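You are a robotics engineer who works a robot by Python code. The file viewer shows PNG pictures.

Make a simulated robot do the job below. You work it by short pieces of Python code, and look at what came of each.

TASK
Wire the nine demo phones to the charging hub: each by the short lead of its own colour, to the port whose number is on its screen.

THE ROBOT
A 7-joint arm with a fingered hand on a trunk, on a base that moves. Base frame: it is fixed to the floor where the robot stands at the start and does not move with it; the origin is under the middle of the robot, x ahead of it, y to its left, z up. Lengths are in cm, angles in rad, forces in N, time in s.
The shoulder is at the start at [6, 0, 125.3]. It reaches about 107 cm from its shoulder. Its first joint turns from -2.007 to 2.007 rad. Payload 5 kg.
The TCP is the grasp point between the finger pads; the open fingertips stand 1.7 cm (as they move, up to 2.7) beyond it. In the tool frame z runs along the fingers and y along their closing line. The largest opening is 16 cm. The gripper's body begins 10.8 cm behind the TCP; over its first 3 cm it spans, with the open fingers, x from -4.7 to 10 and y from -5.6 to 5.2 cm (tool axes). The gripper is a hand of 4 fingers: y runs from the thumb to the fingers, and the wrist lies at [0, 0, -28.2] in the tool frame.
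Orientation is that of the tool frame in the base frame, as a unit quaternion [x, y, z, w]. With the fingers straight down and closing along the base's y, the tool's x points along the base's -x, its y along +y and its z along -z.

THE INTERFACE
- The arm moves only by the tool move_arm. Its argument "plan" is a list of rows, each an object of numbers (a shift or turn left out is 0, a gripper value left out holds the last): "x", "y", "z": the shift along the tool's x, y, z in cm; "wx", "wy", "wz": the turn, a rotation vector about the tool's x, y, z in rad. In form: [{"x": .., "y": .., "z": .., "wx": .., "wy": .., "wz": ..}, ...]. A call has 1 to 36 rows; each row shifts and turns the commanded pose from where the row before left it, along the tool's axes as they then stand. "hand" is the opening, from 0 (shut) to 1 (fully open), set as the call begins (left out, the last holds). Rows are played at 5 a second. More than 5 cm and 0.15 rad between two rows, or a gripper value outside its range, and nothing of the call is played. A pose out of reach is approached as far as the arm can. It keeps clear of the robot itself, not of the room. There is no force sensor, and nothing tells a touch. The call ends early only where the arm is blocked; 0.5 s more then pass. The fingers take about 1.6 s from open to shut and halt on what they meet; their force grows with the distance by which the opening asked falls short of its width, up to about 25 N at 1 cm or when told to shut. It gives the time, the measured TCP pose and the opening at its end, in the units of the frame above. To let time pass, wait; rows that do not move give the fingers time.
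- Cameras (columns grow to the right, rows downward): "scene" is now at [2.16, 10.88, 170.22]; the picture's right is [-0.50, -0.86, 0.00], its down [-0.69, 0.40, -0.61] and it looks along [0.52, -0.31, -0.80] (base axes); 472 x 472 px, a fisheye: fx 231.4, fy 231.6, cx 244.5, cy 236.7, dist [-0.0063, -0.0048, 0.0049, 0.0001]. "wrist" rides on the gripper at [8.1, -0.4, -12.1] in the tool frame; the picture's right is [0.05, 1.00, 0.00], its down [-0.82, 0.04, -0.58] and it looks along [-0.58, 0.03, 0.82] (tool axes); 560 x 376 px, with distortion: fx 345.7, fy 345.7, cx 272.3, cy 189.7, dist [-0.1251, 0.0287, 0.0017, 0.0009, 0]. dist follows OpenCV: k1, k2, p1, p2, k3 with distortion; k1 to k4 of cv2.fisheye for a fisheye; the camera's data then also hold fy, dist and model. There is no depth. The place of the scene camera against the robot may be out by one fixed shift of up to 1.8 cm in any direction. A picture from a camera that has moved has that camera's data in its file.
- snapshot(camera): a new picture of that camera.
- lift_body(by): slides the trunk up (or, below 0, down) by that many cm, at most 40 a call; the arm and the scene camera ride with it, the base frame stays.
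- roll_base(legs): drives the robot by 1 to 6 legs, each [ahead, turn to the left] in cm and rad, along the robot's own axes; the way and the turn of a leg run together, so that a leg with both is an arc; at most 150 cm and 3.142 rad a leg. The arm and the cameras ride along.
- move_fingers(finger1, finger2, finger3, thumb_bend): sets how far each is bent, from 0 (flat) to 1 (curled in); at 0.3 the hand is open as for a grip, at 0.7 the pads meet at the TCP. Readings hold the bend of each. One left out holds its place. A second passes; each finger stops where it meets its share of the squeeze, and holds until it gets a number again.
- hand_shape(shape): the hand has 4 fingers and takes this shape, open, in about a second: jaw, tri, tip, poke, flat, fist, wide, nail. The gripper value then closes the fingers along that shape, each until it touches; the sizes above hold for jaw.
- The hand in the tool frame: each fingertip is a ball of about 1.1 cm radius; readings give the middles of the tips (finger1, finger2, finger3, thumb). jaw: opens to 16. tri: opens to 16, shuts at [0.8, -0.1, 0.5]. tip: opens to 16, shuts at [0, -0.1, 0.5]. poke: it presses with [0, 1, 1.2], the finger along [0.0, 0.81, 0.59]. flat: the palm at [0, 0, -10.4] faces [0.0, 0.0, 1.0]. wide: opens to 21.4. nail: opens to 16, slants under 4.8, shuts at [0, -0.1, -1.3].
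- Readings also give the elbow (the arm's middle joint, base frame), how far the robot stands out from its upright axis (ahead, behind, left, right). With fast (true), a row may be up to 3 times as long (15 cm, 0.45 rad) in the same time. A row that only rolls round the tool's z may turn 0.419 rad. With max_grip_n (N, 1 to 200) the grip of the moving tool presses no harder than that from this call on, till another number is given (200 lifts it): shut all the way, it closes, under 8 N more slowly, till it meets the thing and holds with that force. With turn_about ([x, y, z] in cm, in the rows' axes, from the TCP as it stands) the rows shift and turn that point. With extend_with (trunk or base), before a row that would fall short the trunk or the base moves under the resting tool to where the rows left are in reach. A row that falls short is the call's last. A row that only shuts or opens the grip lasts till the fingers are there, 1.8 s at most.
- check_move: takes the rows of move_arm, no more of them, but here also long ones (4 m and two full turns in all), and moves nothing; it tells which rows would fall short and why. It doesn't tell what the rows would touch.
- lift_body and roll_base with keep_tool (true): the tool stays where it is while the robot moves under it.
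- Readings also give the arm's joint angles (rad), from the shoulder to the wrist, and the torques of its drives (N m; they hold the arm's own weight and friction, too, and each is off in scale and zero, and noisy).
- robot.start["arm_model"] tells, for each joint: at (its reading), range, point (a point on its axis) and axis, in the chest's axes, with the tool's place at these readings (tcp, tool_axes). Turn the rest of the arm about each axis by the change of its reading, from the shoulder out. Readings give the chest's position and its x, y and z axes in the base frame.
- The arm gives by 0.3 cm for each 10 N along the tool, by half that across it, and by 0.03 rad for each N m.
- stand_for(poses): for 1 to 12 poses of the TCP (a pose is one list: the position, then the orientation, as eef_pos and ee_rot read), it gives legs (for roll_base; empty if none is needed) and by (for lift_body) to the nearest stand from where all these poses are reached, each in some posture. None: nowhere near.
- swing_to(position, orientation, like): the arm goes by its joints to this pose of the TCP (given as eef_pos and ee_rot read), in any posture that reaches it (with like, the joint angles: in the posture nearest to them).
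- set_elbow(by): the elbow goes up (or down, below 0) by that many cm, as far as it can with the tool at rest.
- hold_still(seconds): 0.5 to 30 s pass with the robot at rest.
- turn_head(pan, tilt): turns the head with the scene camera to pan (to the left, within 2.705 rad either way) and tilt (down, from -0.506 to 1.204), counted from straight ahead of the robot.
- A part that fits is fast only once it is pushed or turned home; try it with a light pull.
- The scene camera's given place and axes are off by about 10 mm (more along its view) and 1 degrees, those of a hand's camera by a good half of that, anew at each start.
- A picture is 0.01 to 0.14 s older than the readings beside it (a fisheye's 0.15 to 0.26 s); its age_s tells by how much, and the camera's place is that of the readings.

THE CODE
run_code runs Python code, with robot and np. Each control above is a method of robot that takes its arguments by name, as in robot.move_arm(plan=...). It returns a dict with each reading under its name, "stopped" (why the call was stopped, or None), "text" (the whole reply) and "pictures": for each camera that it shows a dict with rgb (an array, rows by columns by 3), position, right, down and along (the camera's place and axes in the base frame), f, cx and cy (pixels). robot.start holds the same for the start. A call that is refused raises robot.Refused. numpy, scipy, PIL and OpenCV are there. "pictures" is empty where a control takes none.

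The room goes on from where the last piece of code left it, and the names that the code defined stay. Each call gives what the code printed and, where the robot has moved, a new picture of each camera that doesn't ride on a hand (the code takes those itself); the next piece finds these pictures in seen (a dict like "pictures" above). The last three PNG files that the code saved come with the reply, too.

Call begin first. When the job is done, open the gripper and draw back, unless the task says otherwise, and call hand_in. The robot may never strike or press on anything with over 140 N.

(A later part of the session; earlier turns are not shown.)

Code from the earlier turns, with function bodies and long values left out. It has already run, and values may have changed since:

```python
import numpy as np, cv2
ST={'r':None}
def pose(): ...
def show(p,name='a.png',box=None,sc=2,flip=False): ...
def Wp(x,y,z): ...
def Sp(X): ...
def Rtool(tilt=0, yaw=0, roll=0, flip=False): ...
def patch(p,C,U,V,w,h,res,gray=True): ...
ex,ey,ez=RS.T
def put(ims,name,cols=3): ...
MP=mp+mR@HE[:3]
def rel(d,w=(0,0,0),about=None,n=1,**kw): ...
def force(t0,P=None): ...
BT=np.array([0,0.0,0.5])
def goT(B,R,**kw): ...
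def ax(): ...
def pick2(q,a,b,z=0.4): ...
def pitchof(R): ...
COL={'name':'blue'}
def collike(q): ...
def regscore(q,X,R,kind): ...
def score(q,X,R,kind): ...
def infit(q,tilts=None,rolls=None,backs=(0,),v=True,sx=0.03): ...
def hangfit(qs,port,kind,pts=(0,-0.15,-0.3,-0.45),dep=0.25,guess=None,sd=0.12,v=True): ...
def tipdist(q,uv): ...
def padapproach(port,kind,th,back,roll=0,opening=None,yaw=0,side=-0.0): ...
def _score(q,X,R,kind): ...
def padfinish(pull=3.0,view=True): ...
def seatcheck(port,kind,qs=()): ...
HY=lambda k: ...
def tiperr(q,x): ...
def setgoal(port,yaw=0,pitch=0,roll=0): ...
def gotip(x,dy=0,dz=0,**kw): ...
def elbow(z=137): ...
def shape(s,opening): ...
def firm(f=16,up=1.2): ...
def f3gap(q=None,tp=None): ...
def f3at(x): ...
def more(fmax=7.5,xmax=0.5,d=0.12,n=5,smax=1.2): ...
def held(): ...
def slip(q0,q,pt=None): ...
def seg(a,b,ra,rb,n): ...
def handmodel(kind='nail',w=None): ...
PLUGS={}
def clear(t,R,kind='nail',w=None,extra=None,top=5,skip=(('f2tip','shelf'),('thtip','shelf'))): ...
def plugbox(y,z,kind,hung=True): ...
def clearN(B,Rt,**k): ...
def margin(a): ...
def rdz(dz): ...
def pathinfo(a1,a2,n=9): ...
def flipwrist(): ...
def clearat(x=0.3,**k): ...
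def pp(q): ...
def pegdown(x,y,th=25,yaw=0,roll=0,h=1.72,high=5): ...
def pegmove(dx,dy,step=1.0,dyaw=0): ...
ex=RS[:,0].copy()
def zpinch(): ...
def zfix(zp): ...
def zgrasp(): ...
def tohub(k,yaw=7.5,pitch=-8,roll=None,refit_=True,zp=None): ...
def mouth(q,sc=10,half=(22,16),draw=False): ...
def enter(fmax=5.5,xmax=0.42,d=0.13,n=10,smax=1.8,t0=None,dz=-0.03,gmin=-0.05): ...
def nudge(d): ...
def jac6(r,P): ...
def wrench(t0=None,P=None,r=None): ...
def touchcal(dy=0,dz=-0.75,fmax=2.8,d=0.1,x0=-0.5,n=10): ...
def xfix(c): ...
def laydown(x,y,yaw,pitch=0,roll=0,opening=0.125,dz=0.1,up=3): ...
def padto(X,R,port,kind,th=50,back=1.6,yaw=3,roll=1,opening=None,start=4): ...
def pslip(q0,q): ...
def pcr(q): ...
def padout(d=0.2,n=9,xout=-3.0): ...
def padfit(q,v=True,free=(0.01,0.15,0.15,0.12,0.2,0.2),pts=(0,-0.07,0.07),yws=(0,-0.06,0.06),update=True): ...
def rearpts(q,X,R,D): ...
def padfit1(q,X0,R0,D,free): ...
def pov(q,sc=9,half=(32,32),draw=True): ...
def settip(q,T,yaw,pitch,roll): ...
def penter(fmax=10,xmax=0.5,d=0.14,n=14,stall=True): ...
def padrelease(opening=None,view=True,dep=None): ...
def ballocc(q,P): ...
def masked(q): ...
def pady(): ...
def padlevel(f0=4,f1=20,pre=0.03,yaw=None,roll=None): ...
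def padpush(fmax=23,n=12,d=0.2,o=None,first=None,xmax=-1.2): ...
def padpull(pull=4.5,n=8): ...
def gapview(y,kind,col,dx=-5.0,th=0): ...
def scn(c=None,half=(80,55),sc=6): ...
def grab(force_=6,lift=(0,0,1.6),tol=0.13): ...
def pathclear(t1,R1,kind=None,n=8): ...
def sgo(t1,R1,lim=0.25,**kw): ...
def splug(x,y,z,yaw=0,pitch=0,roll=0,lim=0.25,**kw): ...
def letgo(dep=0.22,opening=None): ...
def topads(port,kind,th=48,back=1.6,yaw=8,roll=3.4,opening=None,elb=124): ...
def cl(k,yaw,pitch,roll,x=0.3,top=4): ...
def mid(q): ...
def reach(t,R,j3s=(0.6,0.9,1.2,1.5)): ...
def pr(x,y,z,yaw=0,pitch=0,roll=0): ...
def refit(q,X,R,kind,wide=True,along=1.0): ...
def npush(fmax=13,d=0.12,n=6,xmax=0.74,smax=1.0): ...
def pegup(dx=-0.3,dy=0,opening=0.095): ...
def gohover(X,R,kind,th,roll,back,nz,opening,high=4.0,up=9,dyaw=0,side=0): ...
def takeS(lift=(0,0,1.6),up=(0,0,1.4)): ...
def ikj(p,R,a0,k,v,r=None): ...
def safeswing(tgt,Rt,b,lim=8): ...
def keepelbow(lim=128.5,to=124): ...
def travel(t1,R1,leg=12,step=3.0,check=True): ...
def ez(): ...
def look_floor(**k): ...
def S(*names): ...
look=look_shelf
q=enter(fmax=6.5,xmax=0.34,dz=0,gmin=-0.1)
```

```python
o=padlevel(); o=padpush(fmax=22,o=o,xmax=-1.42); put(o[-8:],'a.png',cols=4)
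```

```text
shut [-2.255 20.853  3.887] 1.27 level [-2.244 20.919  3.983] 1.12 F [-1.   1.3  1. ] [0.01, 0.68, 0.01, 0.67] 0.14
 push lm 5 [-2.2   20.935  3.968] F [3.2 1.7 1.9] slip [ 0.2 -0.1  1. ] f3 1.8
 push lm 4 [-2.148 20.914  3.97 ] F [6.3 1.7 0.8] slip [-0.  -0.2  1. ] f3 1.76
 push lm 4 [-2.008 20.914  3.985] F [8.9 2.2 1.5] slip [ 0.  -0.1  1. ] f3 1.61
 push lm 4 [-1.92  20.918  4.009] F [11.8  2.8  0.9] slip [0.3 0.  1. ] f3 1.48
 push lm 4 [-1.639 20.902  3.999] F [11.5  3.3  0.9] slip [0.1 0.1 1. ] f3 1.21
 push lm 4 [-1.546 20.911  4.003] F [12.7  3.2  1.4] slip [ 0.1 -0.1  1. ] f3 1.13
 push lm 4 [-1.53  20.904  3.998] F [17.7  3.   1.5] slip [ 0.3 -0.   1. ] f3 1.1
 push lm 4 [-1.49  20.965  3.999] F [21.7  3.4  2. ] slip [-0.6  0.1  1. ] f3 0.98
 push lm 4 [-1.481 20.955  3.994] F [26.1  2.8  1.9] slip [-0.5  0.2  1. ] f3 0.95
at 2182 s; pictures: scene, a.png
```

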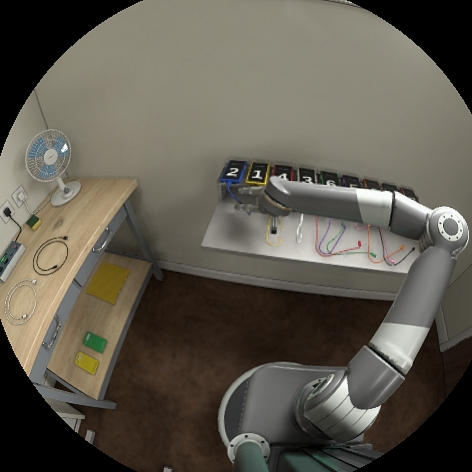

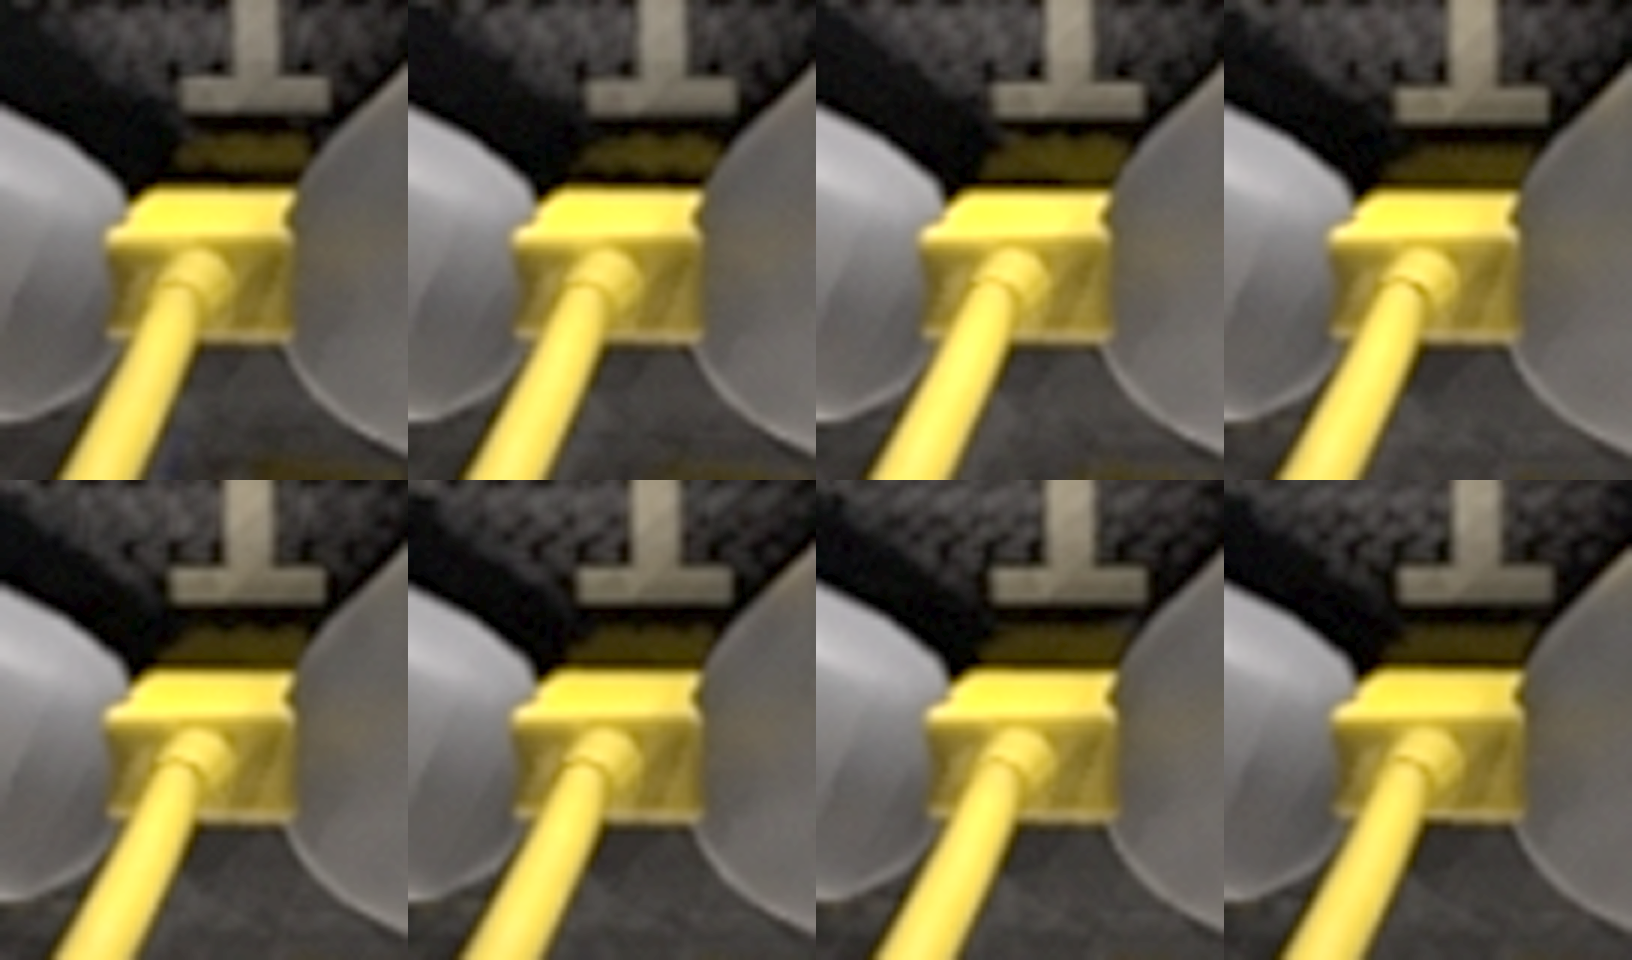

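```python
padpull(pull=3.5); X,R=padrelease(); PLUGS['H1']=plugbox(HY(1),4,'B'); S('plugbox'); print(PLUGS['H2r'],PLUGS['H2'],PLUGS['H9r'])
```

```text
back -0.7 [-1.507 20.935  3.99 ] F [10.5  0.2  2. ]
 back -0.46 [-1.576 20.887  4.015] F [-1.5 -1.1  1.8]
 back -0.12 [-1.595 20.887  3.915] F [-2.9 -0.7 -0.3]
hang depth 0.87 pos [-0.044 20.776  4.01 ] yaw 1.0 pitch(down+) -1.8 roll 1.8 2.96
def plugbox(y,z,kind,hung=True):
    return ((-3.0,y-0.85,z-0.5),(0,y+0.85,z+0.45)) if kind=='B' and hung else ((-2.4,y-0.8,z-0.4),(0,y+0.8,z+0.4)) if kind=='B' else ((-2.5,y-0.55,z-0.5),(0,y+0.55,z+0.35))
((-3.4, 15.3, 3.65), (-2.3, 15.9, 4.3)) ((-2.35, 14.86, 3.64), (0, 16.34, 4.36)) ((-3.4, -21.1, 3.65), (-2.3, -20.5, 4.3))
at 2188 s; pictures: scene, a.png, b.png
```

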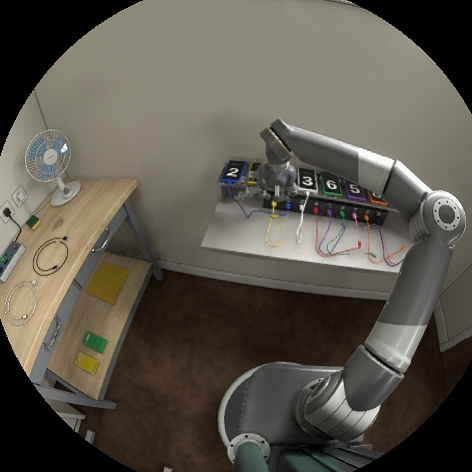

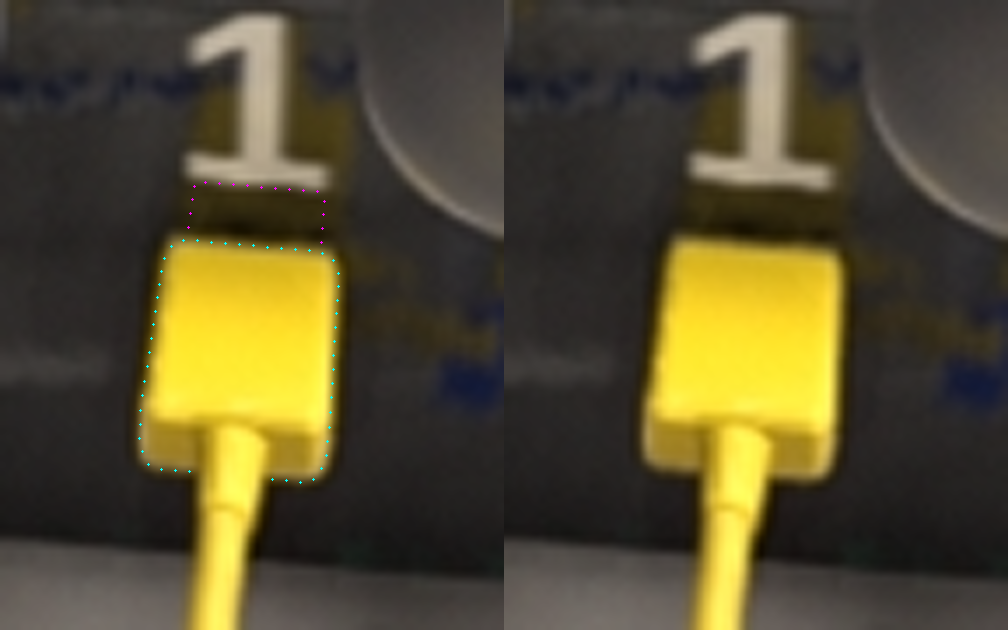

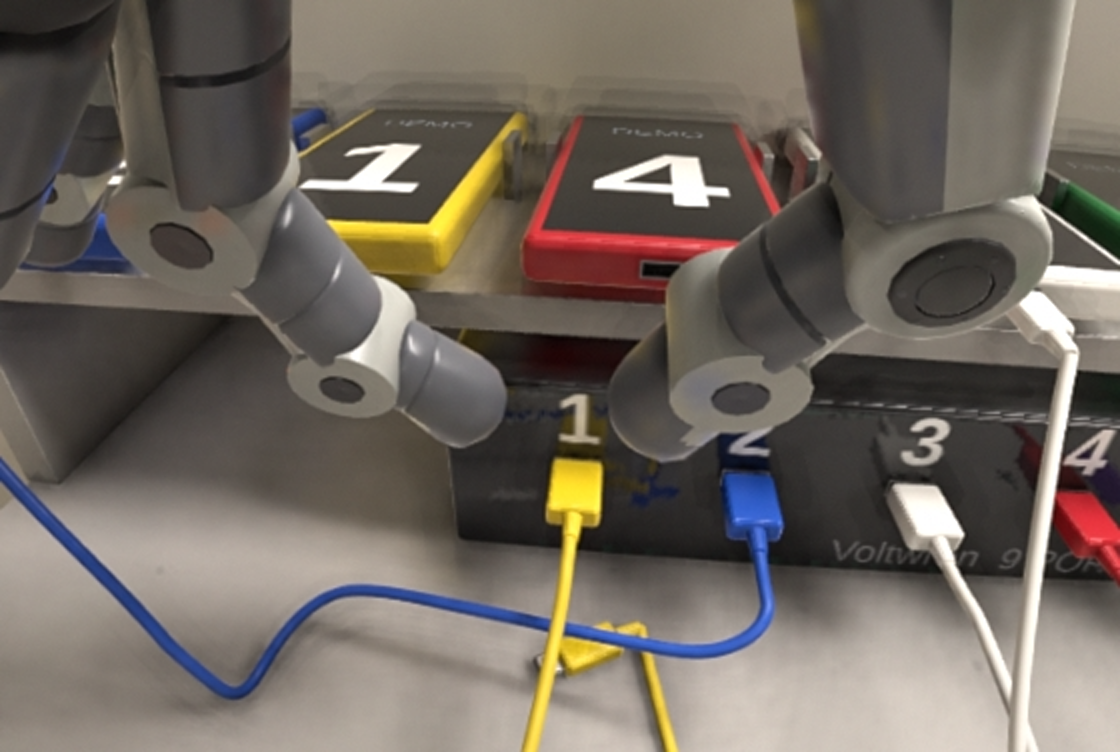

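```python
PLUGS['H1']=((-2.35,20.06,3.64),(0,21.54,4.36)); PLUGS['H1r']=((-3.4,20.5,3.65),(-2.3,21.1,4.3))
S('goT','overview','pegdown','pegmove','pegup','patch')
def topview(y,col,z0=4.0,kind='B',h=13.5,x=-2.0,th=-8):
    Rt=Rtool(np.radians(th),0,0); B=Wp(x,y,h)
    return B-Rt@BT,Rt
for k in (1,2,3,5):
    t,Rt=topview(HY(k),'x'); print(k,clear(t,Rt,'tip',2.0,top=3))
print(MP)
```

```text
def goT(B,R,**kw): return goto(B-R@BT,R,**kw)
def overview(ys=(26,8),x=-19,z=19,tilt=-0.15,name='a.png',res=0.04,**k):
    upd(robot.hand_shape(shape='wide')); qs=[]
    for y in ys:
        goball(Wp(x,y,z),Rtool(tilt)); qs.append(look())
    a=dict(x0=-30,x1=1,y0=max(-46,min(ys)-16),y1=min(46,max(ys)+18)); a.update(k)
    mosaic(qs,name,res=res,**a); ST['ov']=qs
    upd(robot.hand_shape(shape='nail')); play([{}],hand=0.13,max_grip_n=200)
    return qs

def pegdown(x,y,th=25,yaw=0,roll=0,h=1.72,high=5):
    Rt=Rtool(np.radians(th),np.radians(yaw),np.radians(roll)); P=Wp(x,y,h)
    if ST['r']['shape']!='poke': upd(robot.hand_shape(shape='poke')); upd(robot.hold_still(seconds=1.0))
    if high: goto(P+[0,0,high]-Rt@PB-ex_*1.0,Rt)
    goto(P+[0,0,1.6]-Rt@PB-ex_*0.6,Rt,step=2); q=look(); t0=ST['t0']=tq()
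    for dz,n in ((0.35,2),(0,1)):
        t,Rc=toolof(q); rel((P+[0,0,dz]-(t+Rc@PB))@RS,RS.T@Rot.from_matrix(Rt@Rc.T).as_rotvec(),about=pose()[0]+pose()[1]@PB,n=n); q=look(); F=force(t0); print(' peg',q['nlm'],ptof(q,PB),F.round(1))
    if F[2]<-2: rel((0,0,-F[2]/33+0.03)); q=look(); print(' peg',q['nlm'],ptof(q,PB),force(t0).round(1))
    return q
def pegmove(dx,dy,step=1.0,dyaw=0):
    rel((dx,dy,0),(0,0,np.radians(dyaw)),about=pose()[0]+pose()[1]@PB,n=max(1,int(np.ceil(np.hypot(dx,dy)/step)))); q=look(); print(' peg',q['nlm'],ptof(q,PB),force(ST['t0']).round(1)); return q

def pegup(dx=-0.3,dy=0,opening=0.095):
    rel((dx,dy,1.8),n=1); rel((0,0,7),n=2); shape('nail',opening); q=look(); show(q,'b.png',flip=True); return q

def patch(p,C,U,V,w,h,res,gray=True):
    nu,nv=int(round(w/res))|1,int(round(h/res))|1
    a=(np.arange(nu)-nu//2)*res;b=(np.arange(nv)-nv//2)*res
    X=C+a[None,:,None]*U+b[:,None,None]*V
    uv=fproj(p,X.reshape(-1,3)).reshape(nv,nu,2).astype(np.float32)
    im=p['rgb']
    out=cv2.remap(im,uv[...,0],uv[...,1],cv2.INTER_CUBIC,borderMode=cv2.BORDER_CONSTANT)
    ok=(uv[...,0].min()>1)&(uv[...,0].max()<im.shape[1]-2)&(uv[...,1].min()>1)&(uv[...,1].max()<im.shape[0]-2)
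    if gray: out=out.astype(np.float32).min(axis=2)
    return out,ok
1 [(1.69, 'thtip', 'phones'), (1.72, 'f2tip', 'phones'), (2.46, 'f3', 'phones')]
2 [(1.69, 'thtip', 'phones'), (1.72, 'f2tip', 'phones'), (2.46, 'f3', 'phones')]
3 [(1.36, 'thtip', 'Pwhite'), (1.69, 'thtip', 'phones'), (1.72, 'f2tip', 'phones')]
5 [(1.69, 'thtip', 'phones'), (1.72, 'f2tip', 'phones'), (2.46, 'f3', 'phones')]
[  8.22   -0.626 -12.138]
at 2188 s; pictures: none, as the robot has not moved
```

```python
HC={1:'yellow',2:'blue',3:'white',4:'red',5:'purple',6:'green',7:'pink',8:'orange',9:'black'}
def hubview(k,x=-1.5,h=14.0,th=-4):
    Rt=Rtool(np.radians(th),0,0); B=Wp(x,HY(k)-0.6,h); keepelbow(); sgo(B-Rt@BT,Rt); q=look(); COL['name']=HC[k]
    X,R=hangfit([q],(HY(k),4.0),'B',pts=(0,),dep=0.8,sd=0.3)
    C=Wp(-1.0,HY(k),4.4); im=patch(q,C,-ey,-ex,3.0,4.4,0.01,False)[0]; im=np.clip(im*1.0*max(1,min(3,170/np.percentile(im.max(2),80))),0,255).astype(np.uint8).copy()
    cv2.line(im,(0,120),(25,120),(0,255,0),1); cv2.line(im,(275,120),(300,120),(0,255,0),1); cv2.putText(im,'%s %.2f lm%d'%(HC[k],ST['hang'][0],q['nlm']),(5,20),0,0.6,(255,255,0),2); return im,q
Rt=Rtool(np.radians(10),0,0); sgo(Wp(-6,20.8,15)-Rt@BT,Rt); shape('tip',0.3)
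res=[hubview(k) for k in range(1,10)]
put([r[0] for r in res],'a.png',cols=5); show(res[4][1],'b.png',flip=True)
```

```text
hang depth 0.88 pos [-0.032 20.783  4.006] yaw 2.3 pitch(down+) 2.7 roll 1.6 4.51
hang depth 0.78 pos [-0.124 15.565  4.023] yaw 2.1 pitch(down+) 6.2 roll 1.8 6.51
hang depth 0.68 pos [-0.216 10.368  4.104] yaw 4.8 pitch(down+) 18.4 roll 1.9 6.91
hang depth 0.79 pos [-0.114  5.182  4.038] yaw 3.7 pitch(down+) 10.3 roll 0.6 5.35
hang depth 0.79 pos [-0.12  -0.06   3.982] yaw 7.2 pitch(down+) -4.6 roll 1.8 5.41
hang depth 0.85 pos [-0.054 -5.245  3.996] yaw 7.3 pitch(down+) -1.5 roll 1.3 4.97
hang depth 0.82 pos [ -0.09  -10.439   4.014] yaw 4.3 pitch(down+) 3.9 roll -1.0 3.86
hang depth 0.86 pos [ -0.052 -15.609   4.014] yaw 1.0 pitch(down+) 5.0 roll -1.1 4.45
hang depth 0.95 pos [  0.042 -20.771   3.983] yaw -4.8 pitch(down+) -17.3 roll 0.5 4.48
at 2198 s; pictures: scene, a.png, b.png
```

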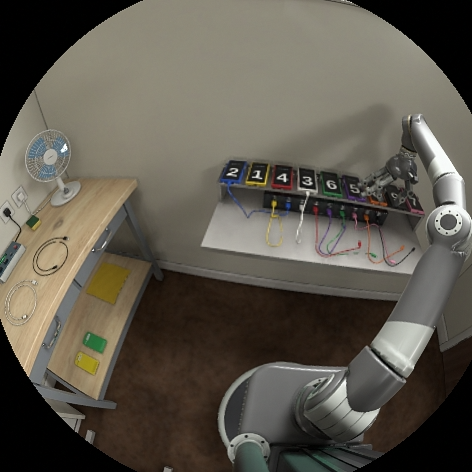

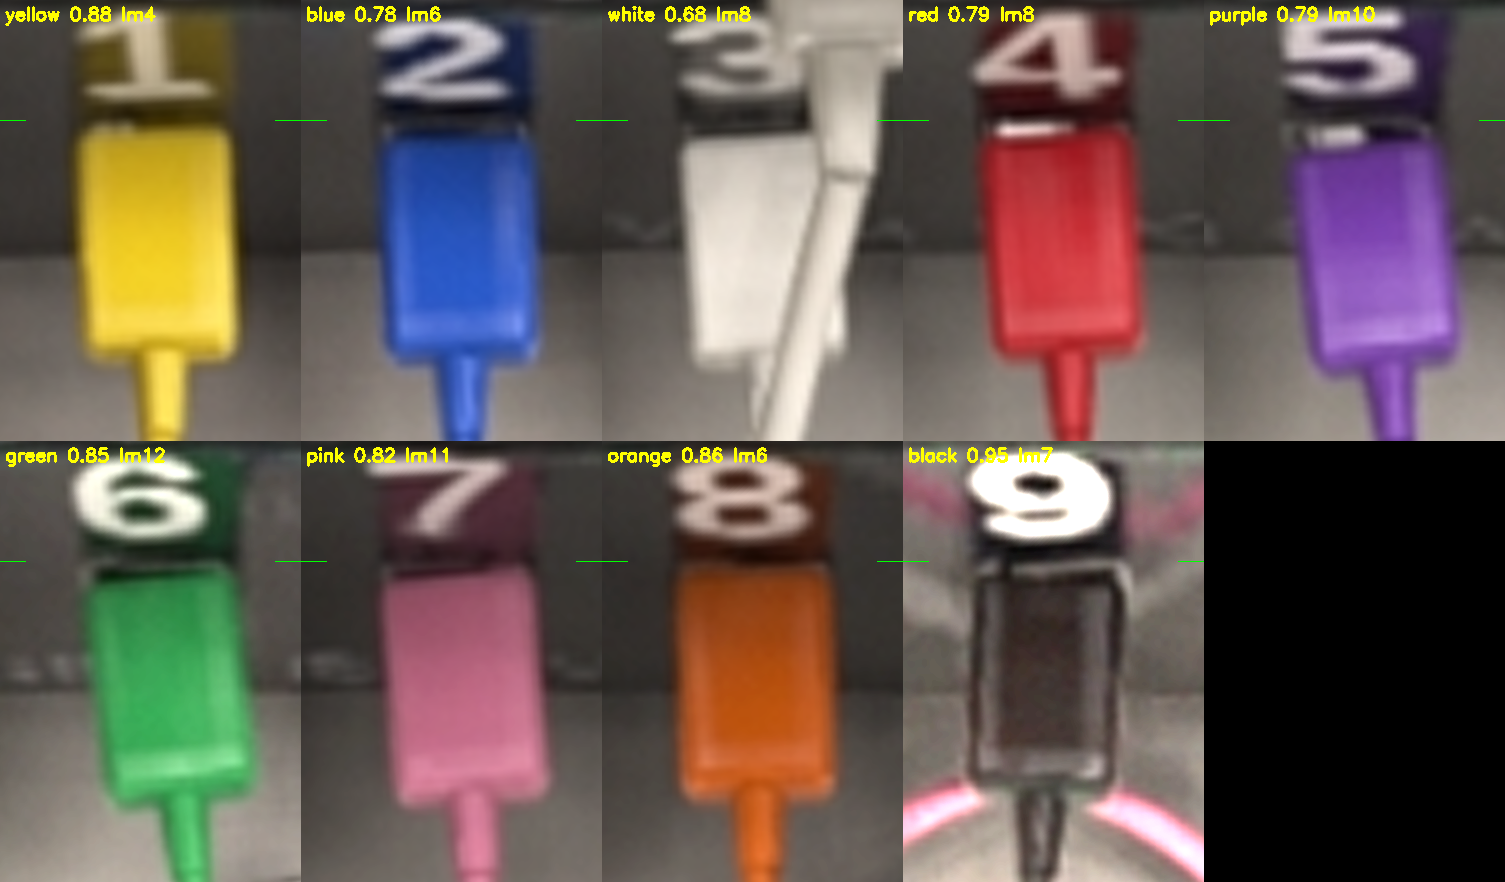

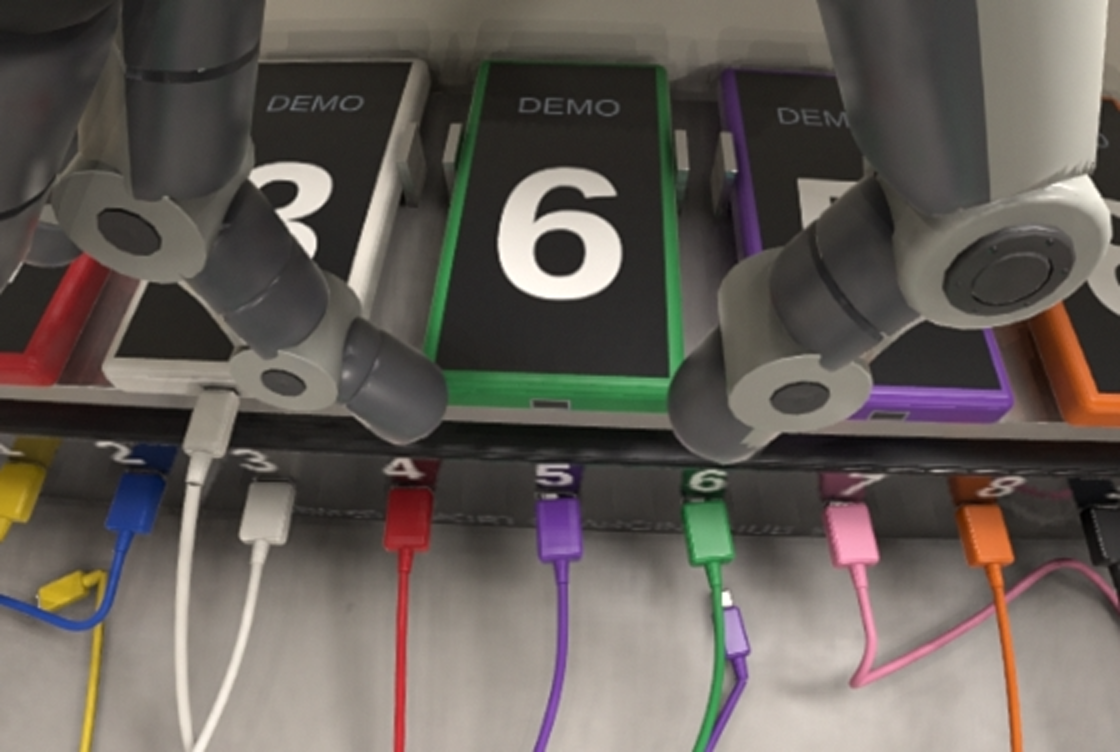

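```python
COL['name']='purple'; ST['hang']=np.array([0.76,0.1,-0.03,0,0,0])
Rt=Rtool(np.radians(20),np.radians(3),0); travel(Wp(-8,0,14.5)-Rt@BT,Rt)
topads((HY(5),4),'B',th=46,yaw=3.5,roll=1.5,opening=0.128,back=1.7)
```

```text
hang depth 0.77 pos [-0.135 -0.065  3.999] yaw 7.0 pitch(down+) -3.6 roll -0.1 3.27
[(-0.1, 'thtip', 'H6'), (-0.02, 'th', 'H6'), (0.12, 'f2tip', 'H5'), (0.17, 'th', 'H6r')]
pads at [-1.839 -0.175  3.899] err [ 0.02 -0.04 -0.  ] lm 12 F [-1.8 -0.4  1.6] [1.208, 1.1, 1.564, 2.121, -2.168, 0.984, -0.641]
at 2206 s; pictures: scene, a.png, b.png
```

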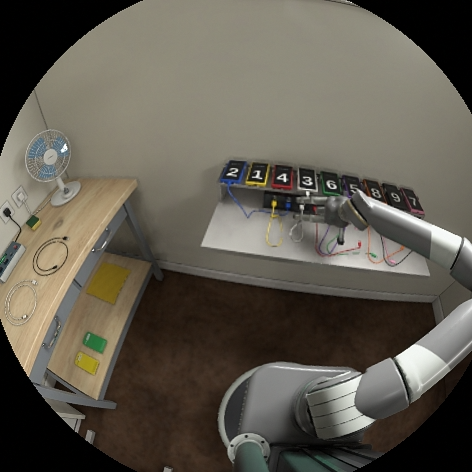

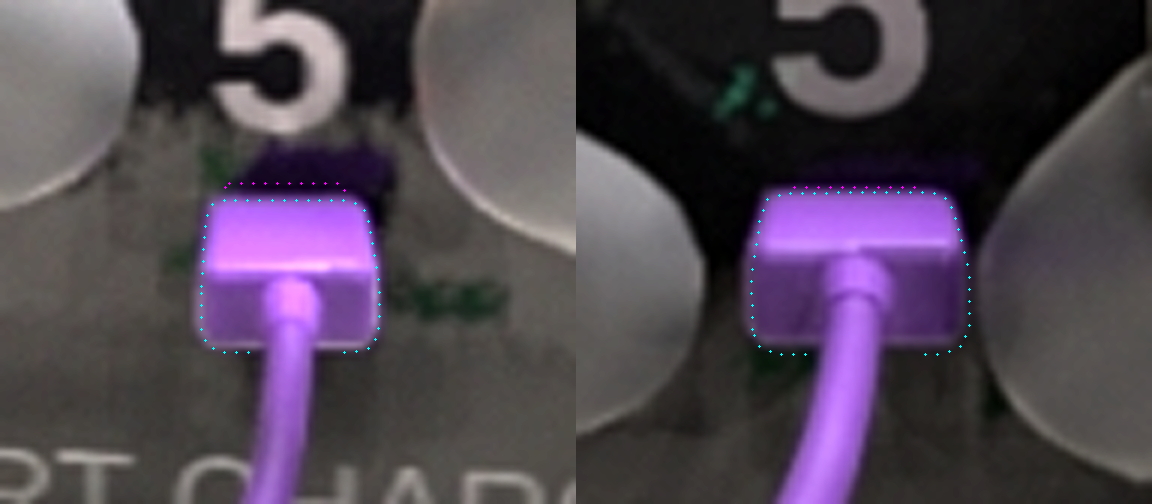

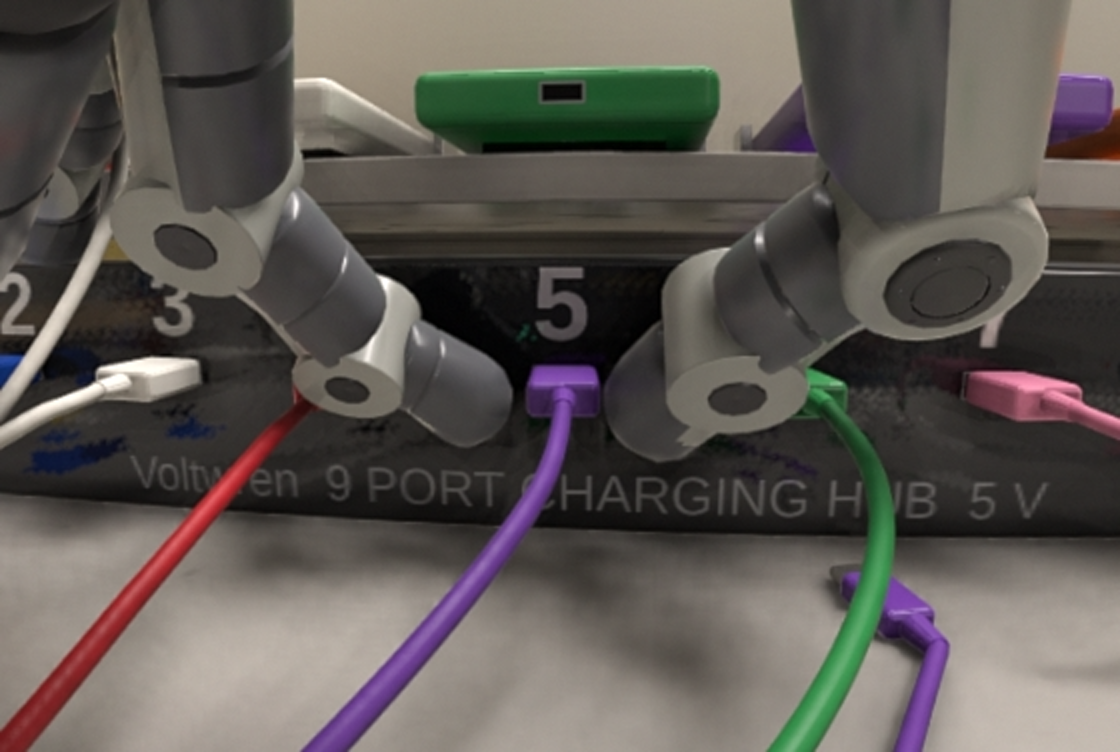

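```python
o=padlevel(); o=padpush(fmax=22,o=o,xmax=-1.42); put(o[-8:],'c.png',cols=4)
padpull(pull=1.0); X,R=padrelease()
```

```text
shut [-1.858 -0.145  3.909] 0.97 level [-1.853  0.014  3.973] 0.88 F [-1.9  0.4  1. ] [0.02, 0.68, 0.0, 0.67] 0.02
 push lm 10 [-1.823  0.016  3.982] F [ 5.   1.3 -0. ] slip [0.6 0.  1. ] f3 1.41
 push lm 11 [-1.768  0.011  3.998] F [9.5 0.3 1.8] slip [ 1.2 -0.2  1. ] f3 1.36
 push lm 11 [-1.699 -0.011  3.991] F [ 9.3 -0.   2.8] slip [1.5 0.  1. ] f3 1.33
 push lm 11 [-1.561  0.017  3.99 ] F [13.5  1.7  2.4] slip [ 1.7 -0.2  1. ] f3 1.36
 push lm 11 [-1.532 -0.008  4.006] F [17.4  1.1  3.1] slip [ 1.8 -0.2  1. ] f3 1.35
 push lm 11 [-1.51  -0.048  3.981] F [22.5  0.5  2. ] slip [ 2.3 -0.2  1. ] f3 0.99
 back -0.7 [-1.583  0.061  4.002] F [ 4.7 -2.1  2.3]
 back -0.19 [-1.616  0.072  4.   ] F [ 0.  -0.9  2. ]
 back -0.12 [-1.655  0.108  3.945] F [-0.6 -0.6 -1. ]
hang depth 0.93 pos [0.019 0.008 4.021] yaw -1.4 pitch(down+) -0.5 roll 0.9 2.95
at 2219 s; pictures: scene, c.png, a.png, b.png
```

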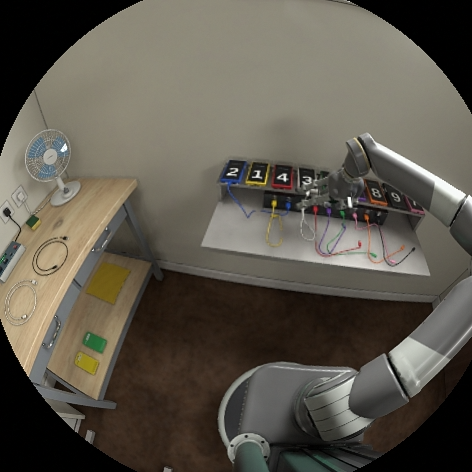

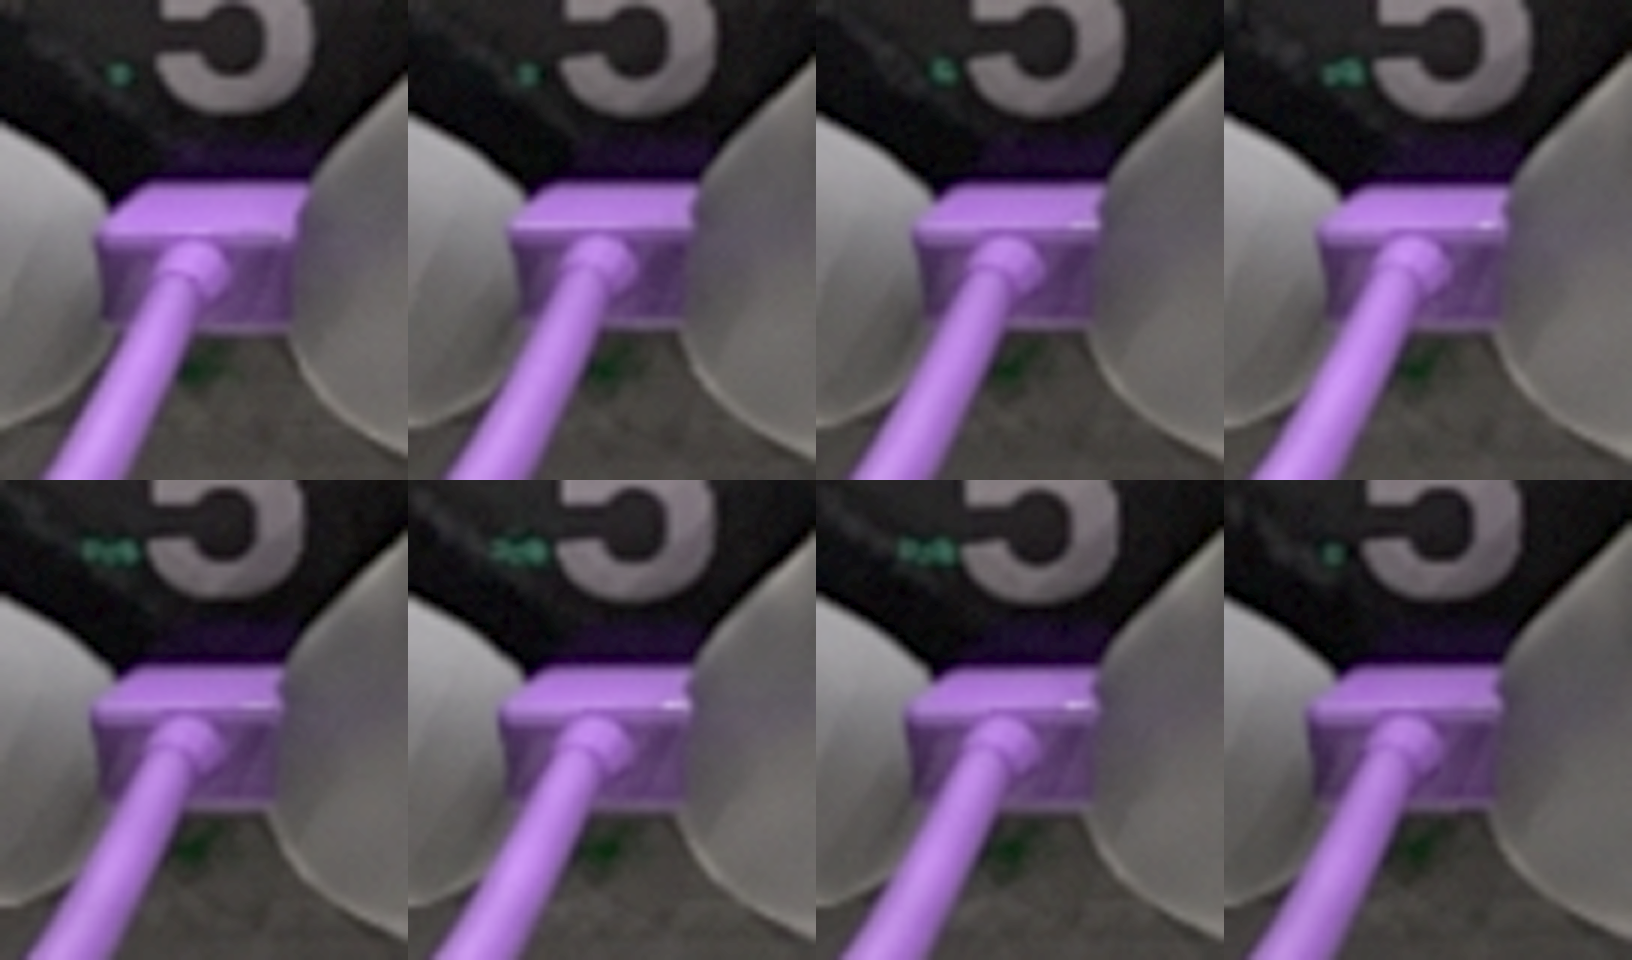

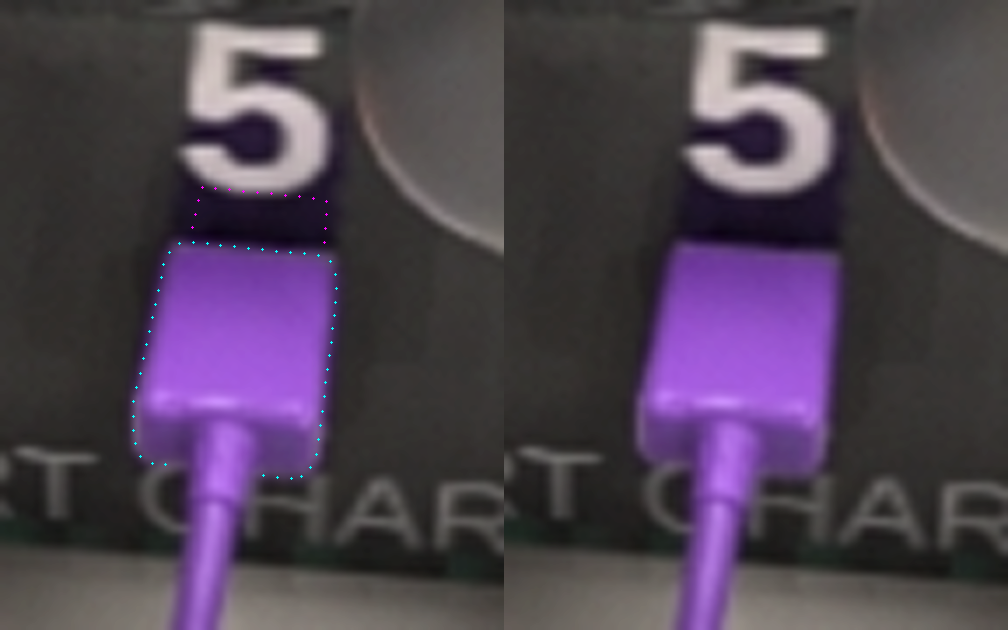

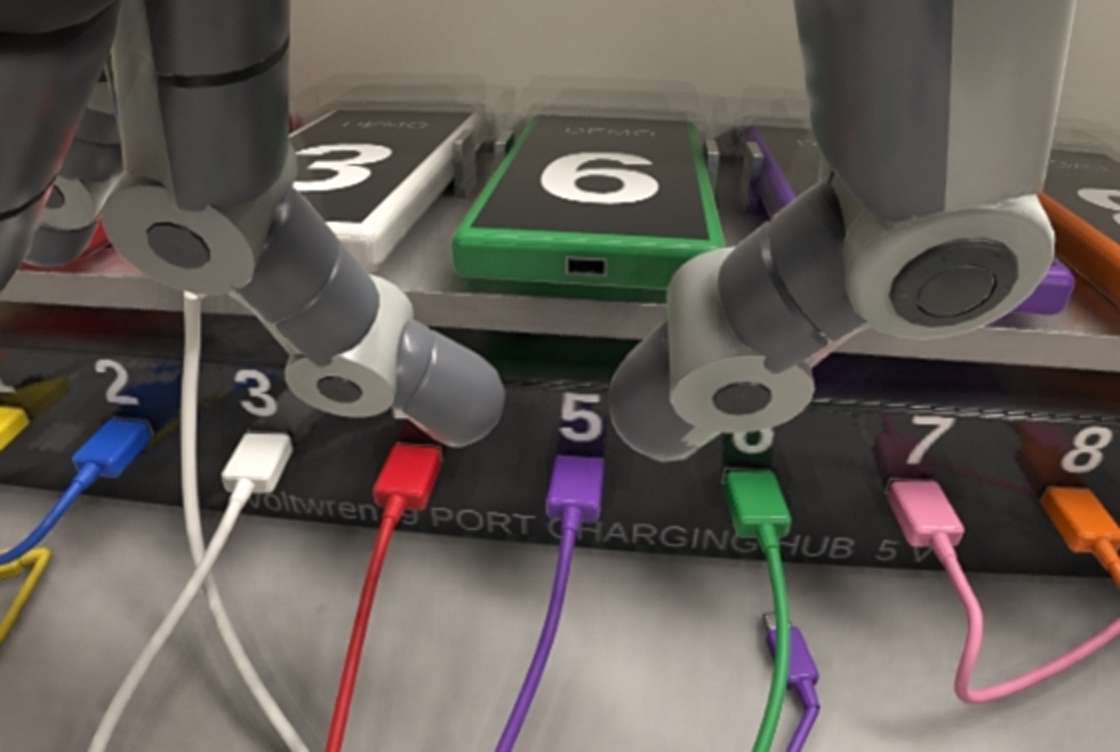

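```python
def up2(y,h=14.5,x=-7.5,th=15):
    p=Sp(pose()[0]+pose()[1]@BT); Rt=Rtool(np.radians(th),np.radians(2),0)
    if p[2]<h-1: goT(Wp(min(p[0],-5.5),p[1],h),Rt)
    travel(Wp(x,y,h)-Rt@BT,Rt)
up2(0); b5=hubview(5); put([res[4][0],b5[0]],'c.png')
def prepush(k,dep=0.82,yaw=0.05,back=1.7):
    COL['name']=HC[k]; ST['hang']=np.array([dep,yaw,-0.02,0,0,0]); up2(HY(k))
    topads((HY(k),4),'B',th=46,yaw=3.5,roll=1.5,opening=0.128,back=back)
prepush(6,0.82,0.1)
```

```text
hang depth 0.96 pos [0.047 0.002 4.002] yaw -0.7 pitch(down+) 1.7 roll -0.4 4.37
hang depth 0.84 pos [-0.073 -5.254  4.013] yaw 6.9 pitch(down+) -1.5 roll 0.1 3.05
[(-0.16, 'thtip', 'H7'), (-0.04, 'th', 'H7'), (-0.02, 'f2tip', 'H6'), (0.16, 'th', 'H7r')]
goto err [0.01 0.45 0.12] 0.002
pads at [-1.785 -5.607  3.949] err [0.03 0.11 0.02] lm 9 F [-0.1  0.1  0.5] [1.299, 0.949, 1.47, 2.096, -1.986, 0.737, -0.644]
at 2229 s; pictures: scene, c.png, a.png, b.png
```

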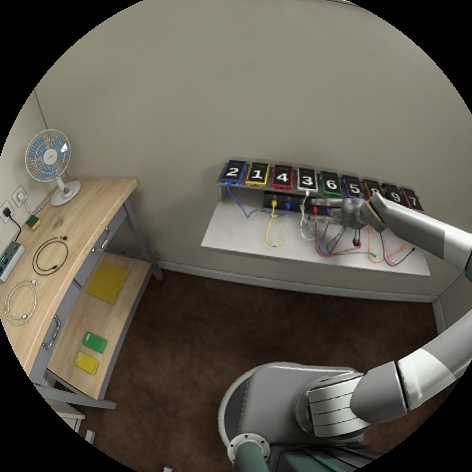

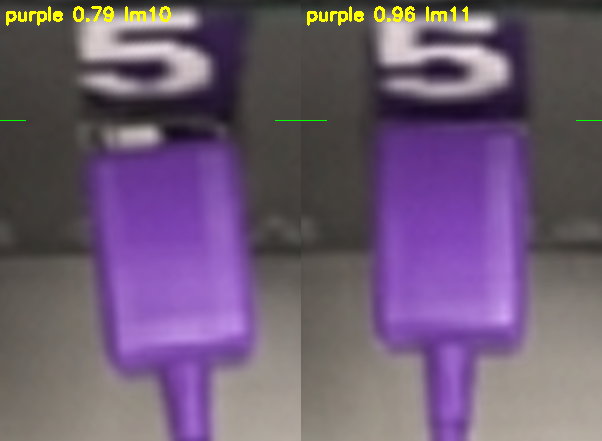

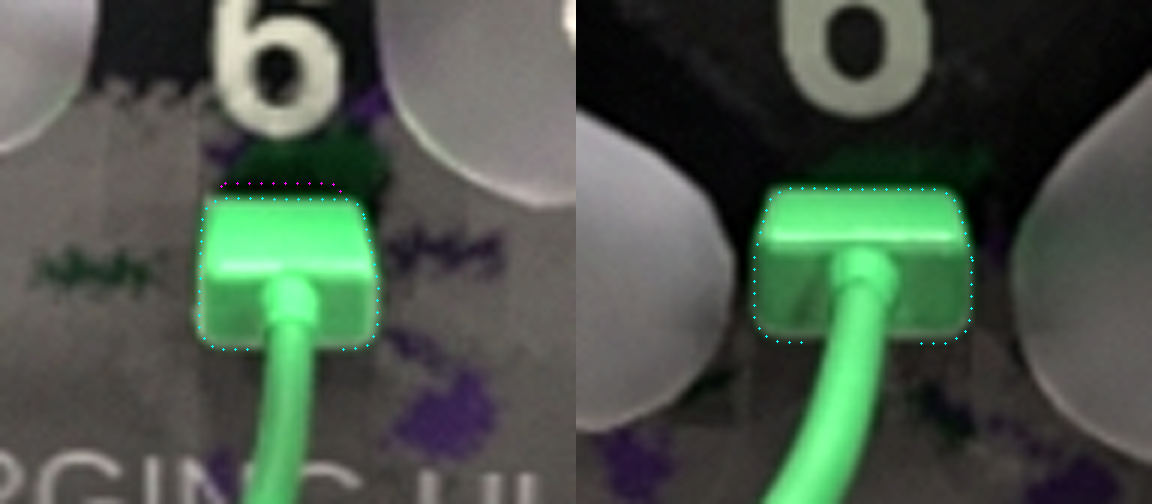

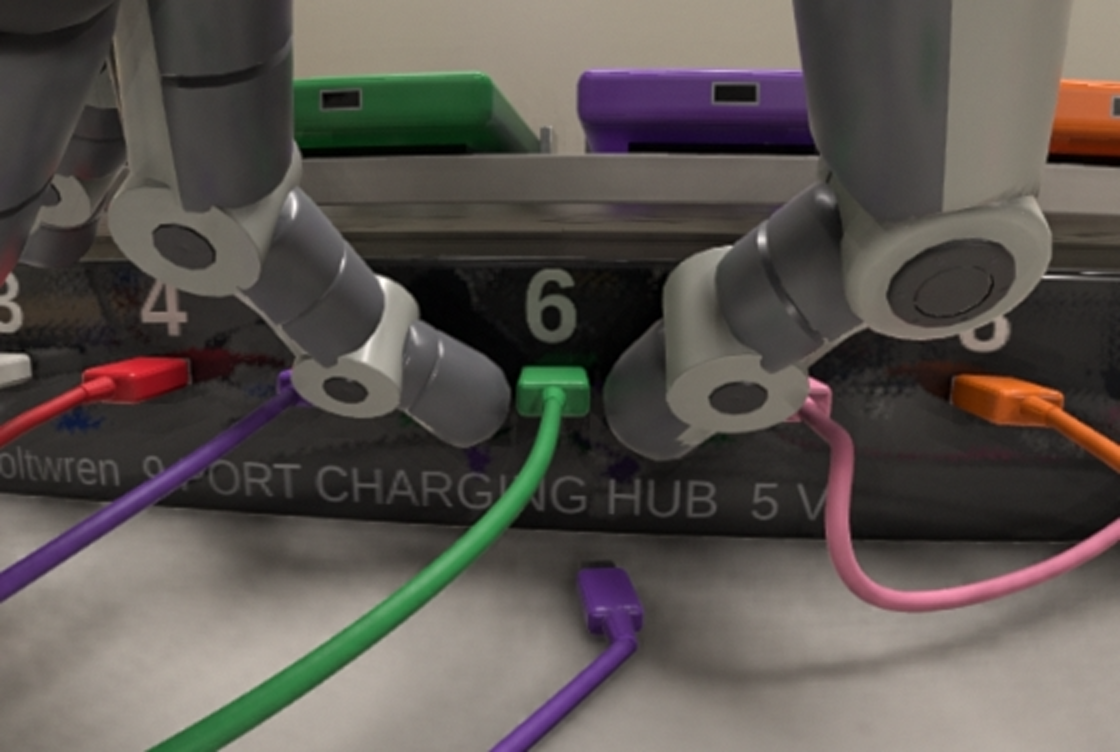

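```python
def unload(t=0.5):
    t0=ST['t0']
    for i in range(5):
        F=force(t0)
        if F[0]<t+1.2: break
        rel((-min(0.6,(F[0]-t)/23*0.8),np.clip(-F[1]/40,-0.08,0.08),np.clip(-F[2]/50,-0.06,0.06)))
    print(' unload',force(t0).round(1))
def finishB(fmax=20):
    o=padlevel(); o=padpush(fmax=fmax,o=o,xmax=-1.42,d=0.22); unload(); return padrelease()
X,R=finishB()
```

```text
shut [-1.763 -5.552  3.917] 0.99 level [-1.768 -5.289  4.023] 0.87 F [ 0.5 -0.   2.4] [0.03, 0.68, 0.0, 0.67] -0.01
 push lm 9 [-1.747 -5.258  4.014] F [3.5 1.3 1.8] slip [0.2 0.1 1. ] f3 1.16
 push lm 9 [-1.724 -5.261  4.006] F [8.4 1.  0.9] slip [0.5 0.1 1. ] f3 1.12
 push lm 8 [-1.633 -5.234  4.055] F [8.7 1.9 3.3] slip [0.7 0.4 1. ] f3 1.06
 push lm 8 [-1.535 -5.259  4.012] F [16.2  2.1  3.1] slip [ 0.3 -0.5  1. ] f3 0.95
 push lm 9 [-1.509 -5.273  3.998] F [21.4  2.4  2.5] slip [ 0.8 -0.5  1. ] f3 0.91
 unload [ 1.1 -0.1  3. ]
hang depth 0.93 pos [ 0.02  -5.19   4.027] yaw -0.8 pitch(down+) 0.4 roll 0.5 2.94
at 2241 s; pictures: scene, a.png, b.png
```

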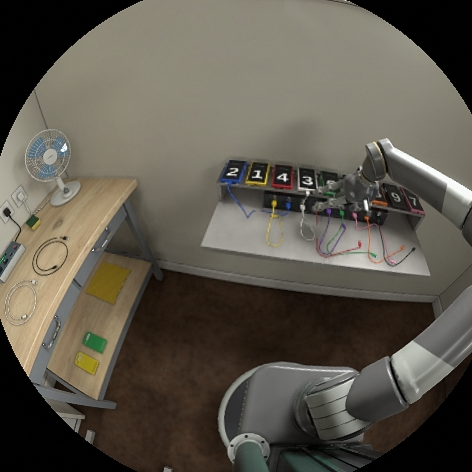

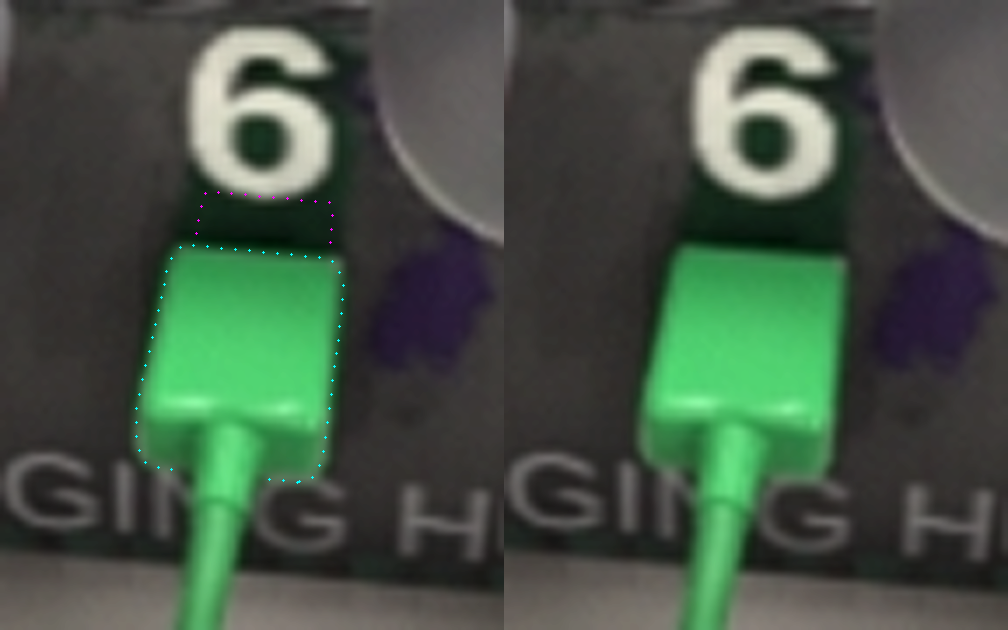

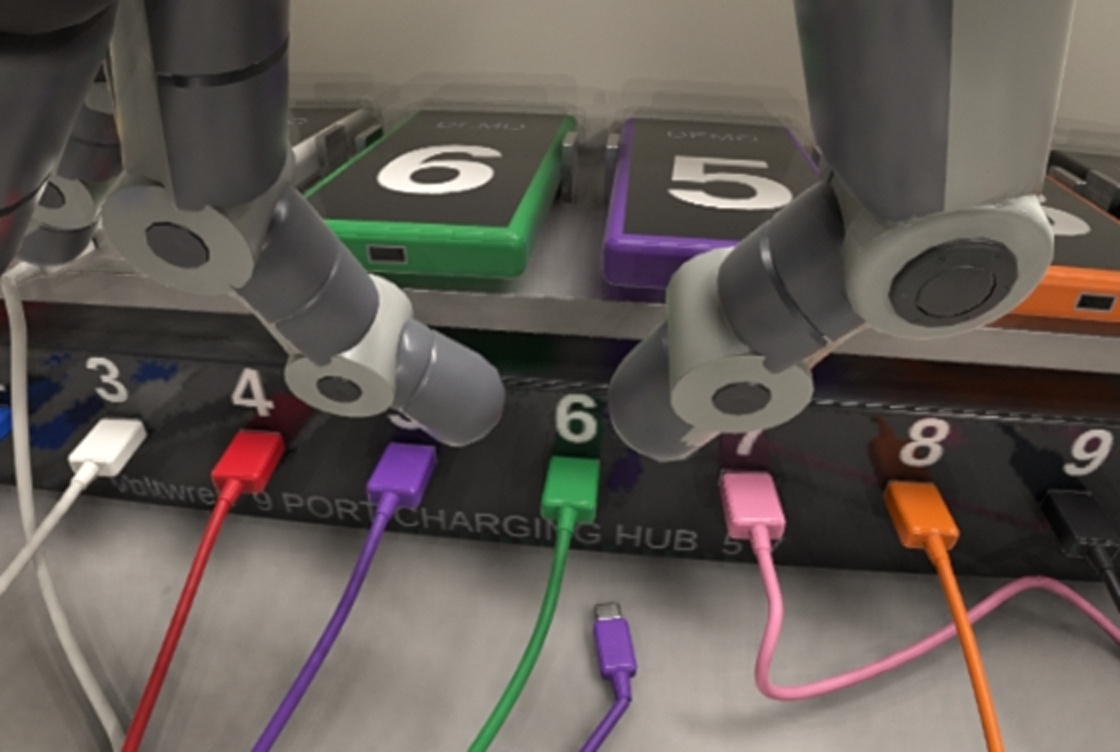

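```python
prepush(7,0.82,0.07)
```

```text
hang depth 0.84 pos [ -0.074 -10.424   4.017] yaw 4.3 pitch(down+) -0.6 roll -0.1 2.63
[(0.02, 'thtip', 'H8'), (0.07, 'th', 'H8'), (0.16, 'f2tip', 'H7'), (0.23, 'f2', 'H6')]
pads at [ -1.75  -10.544   4.077] err [-0.02  0.03 -0.08] lm 10 F [ 1.4  0.4 -0.8] [1.379, 0.942, 1.442, 2.063, -1.883, 0.635, -0.761]
at 2248 s; pictures: scene, a.png, b.png
```

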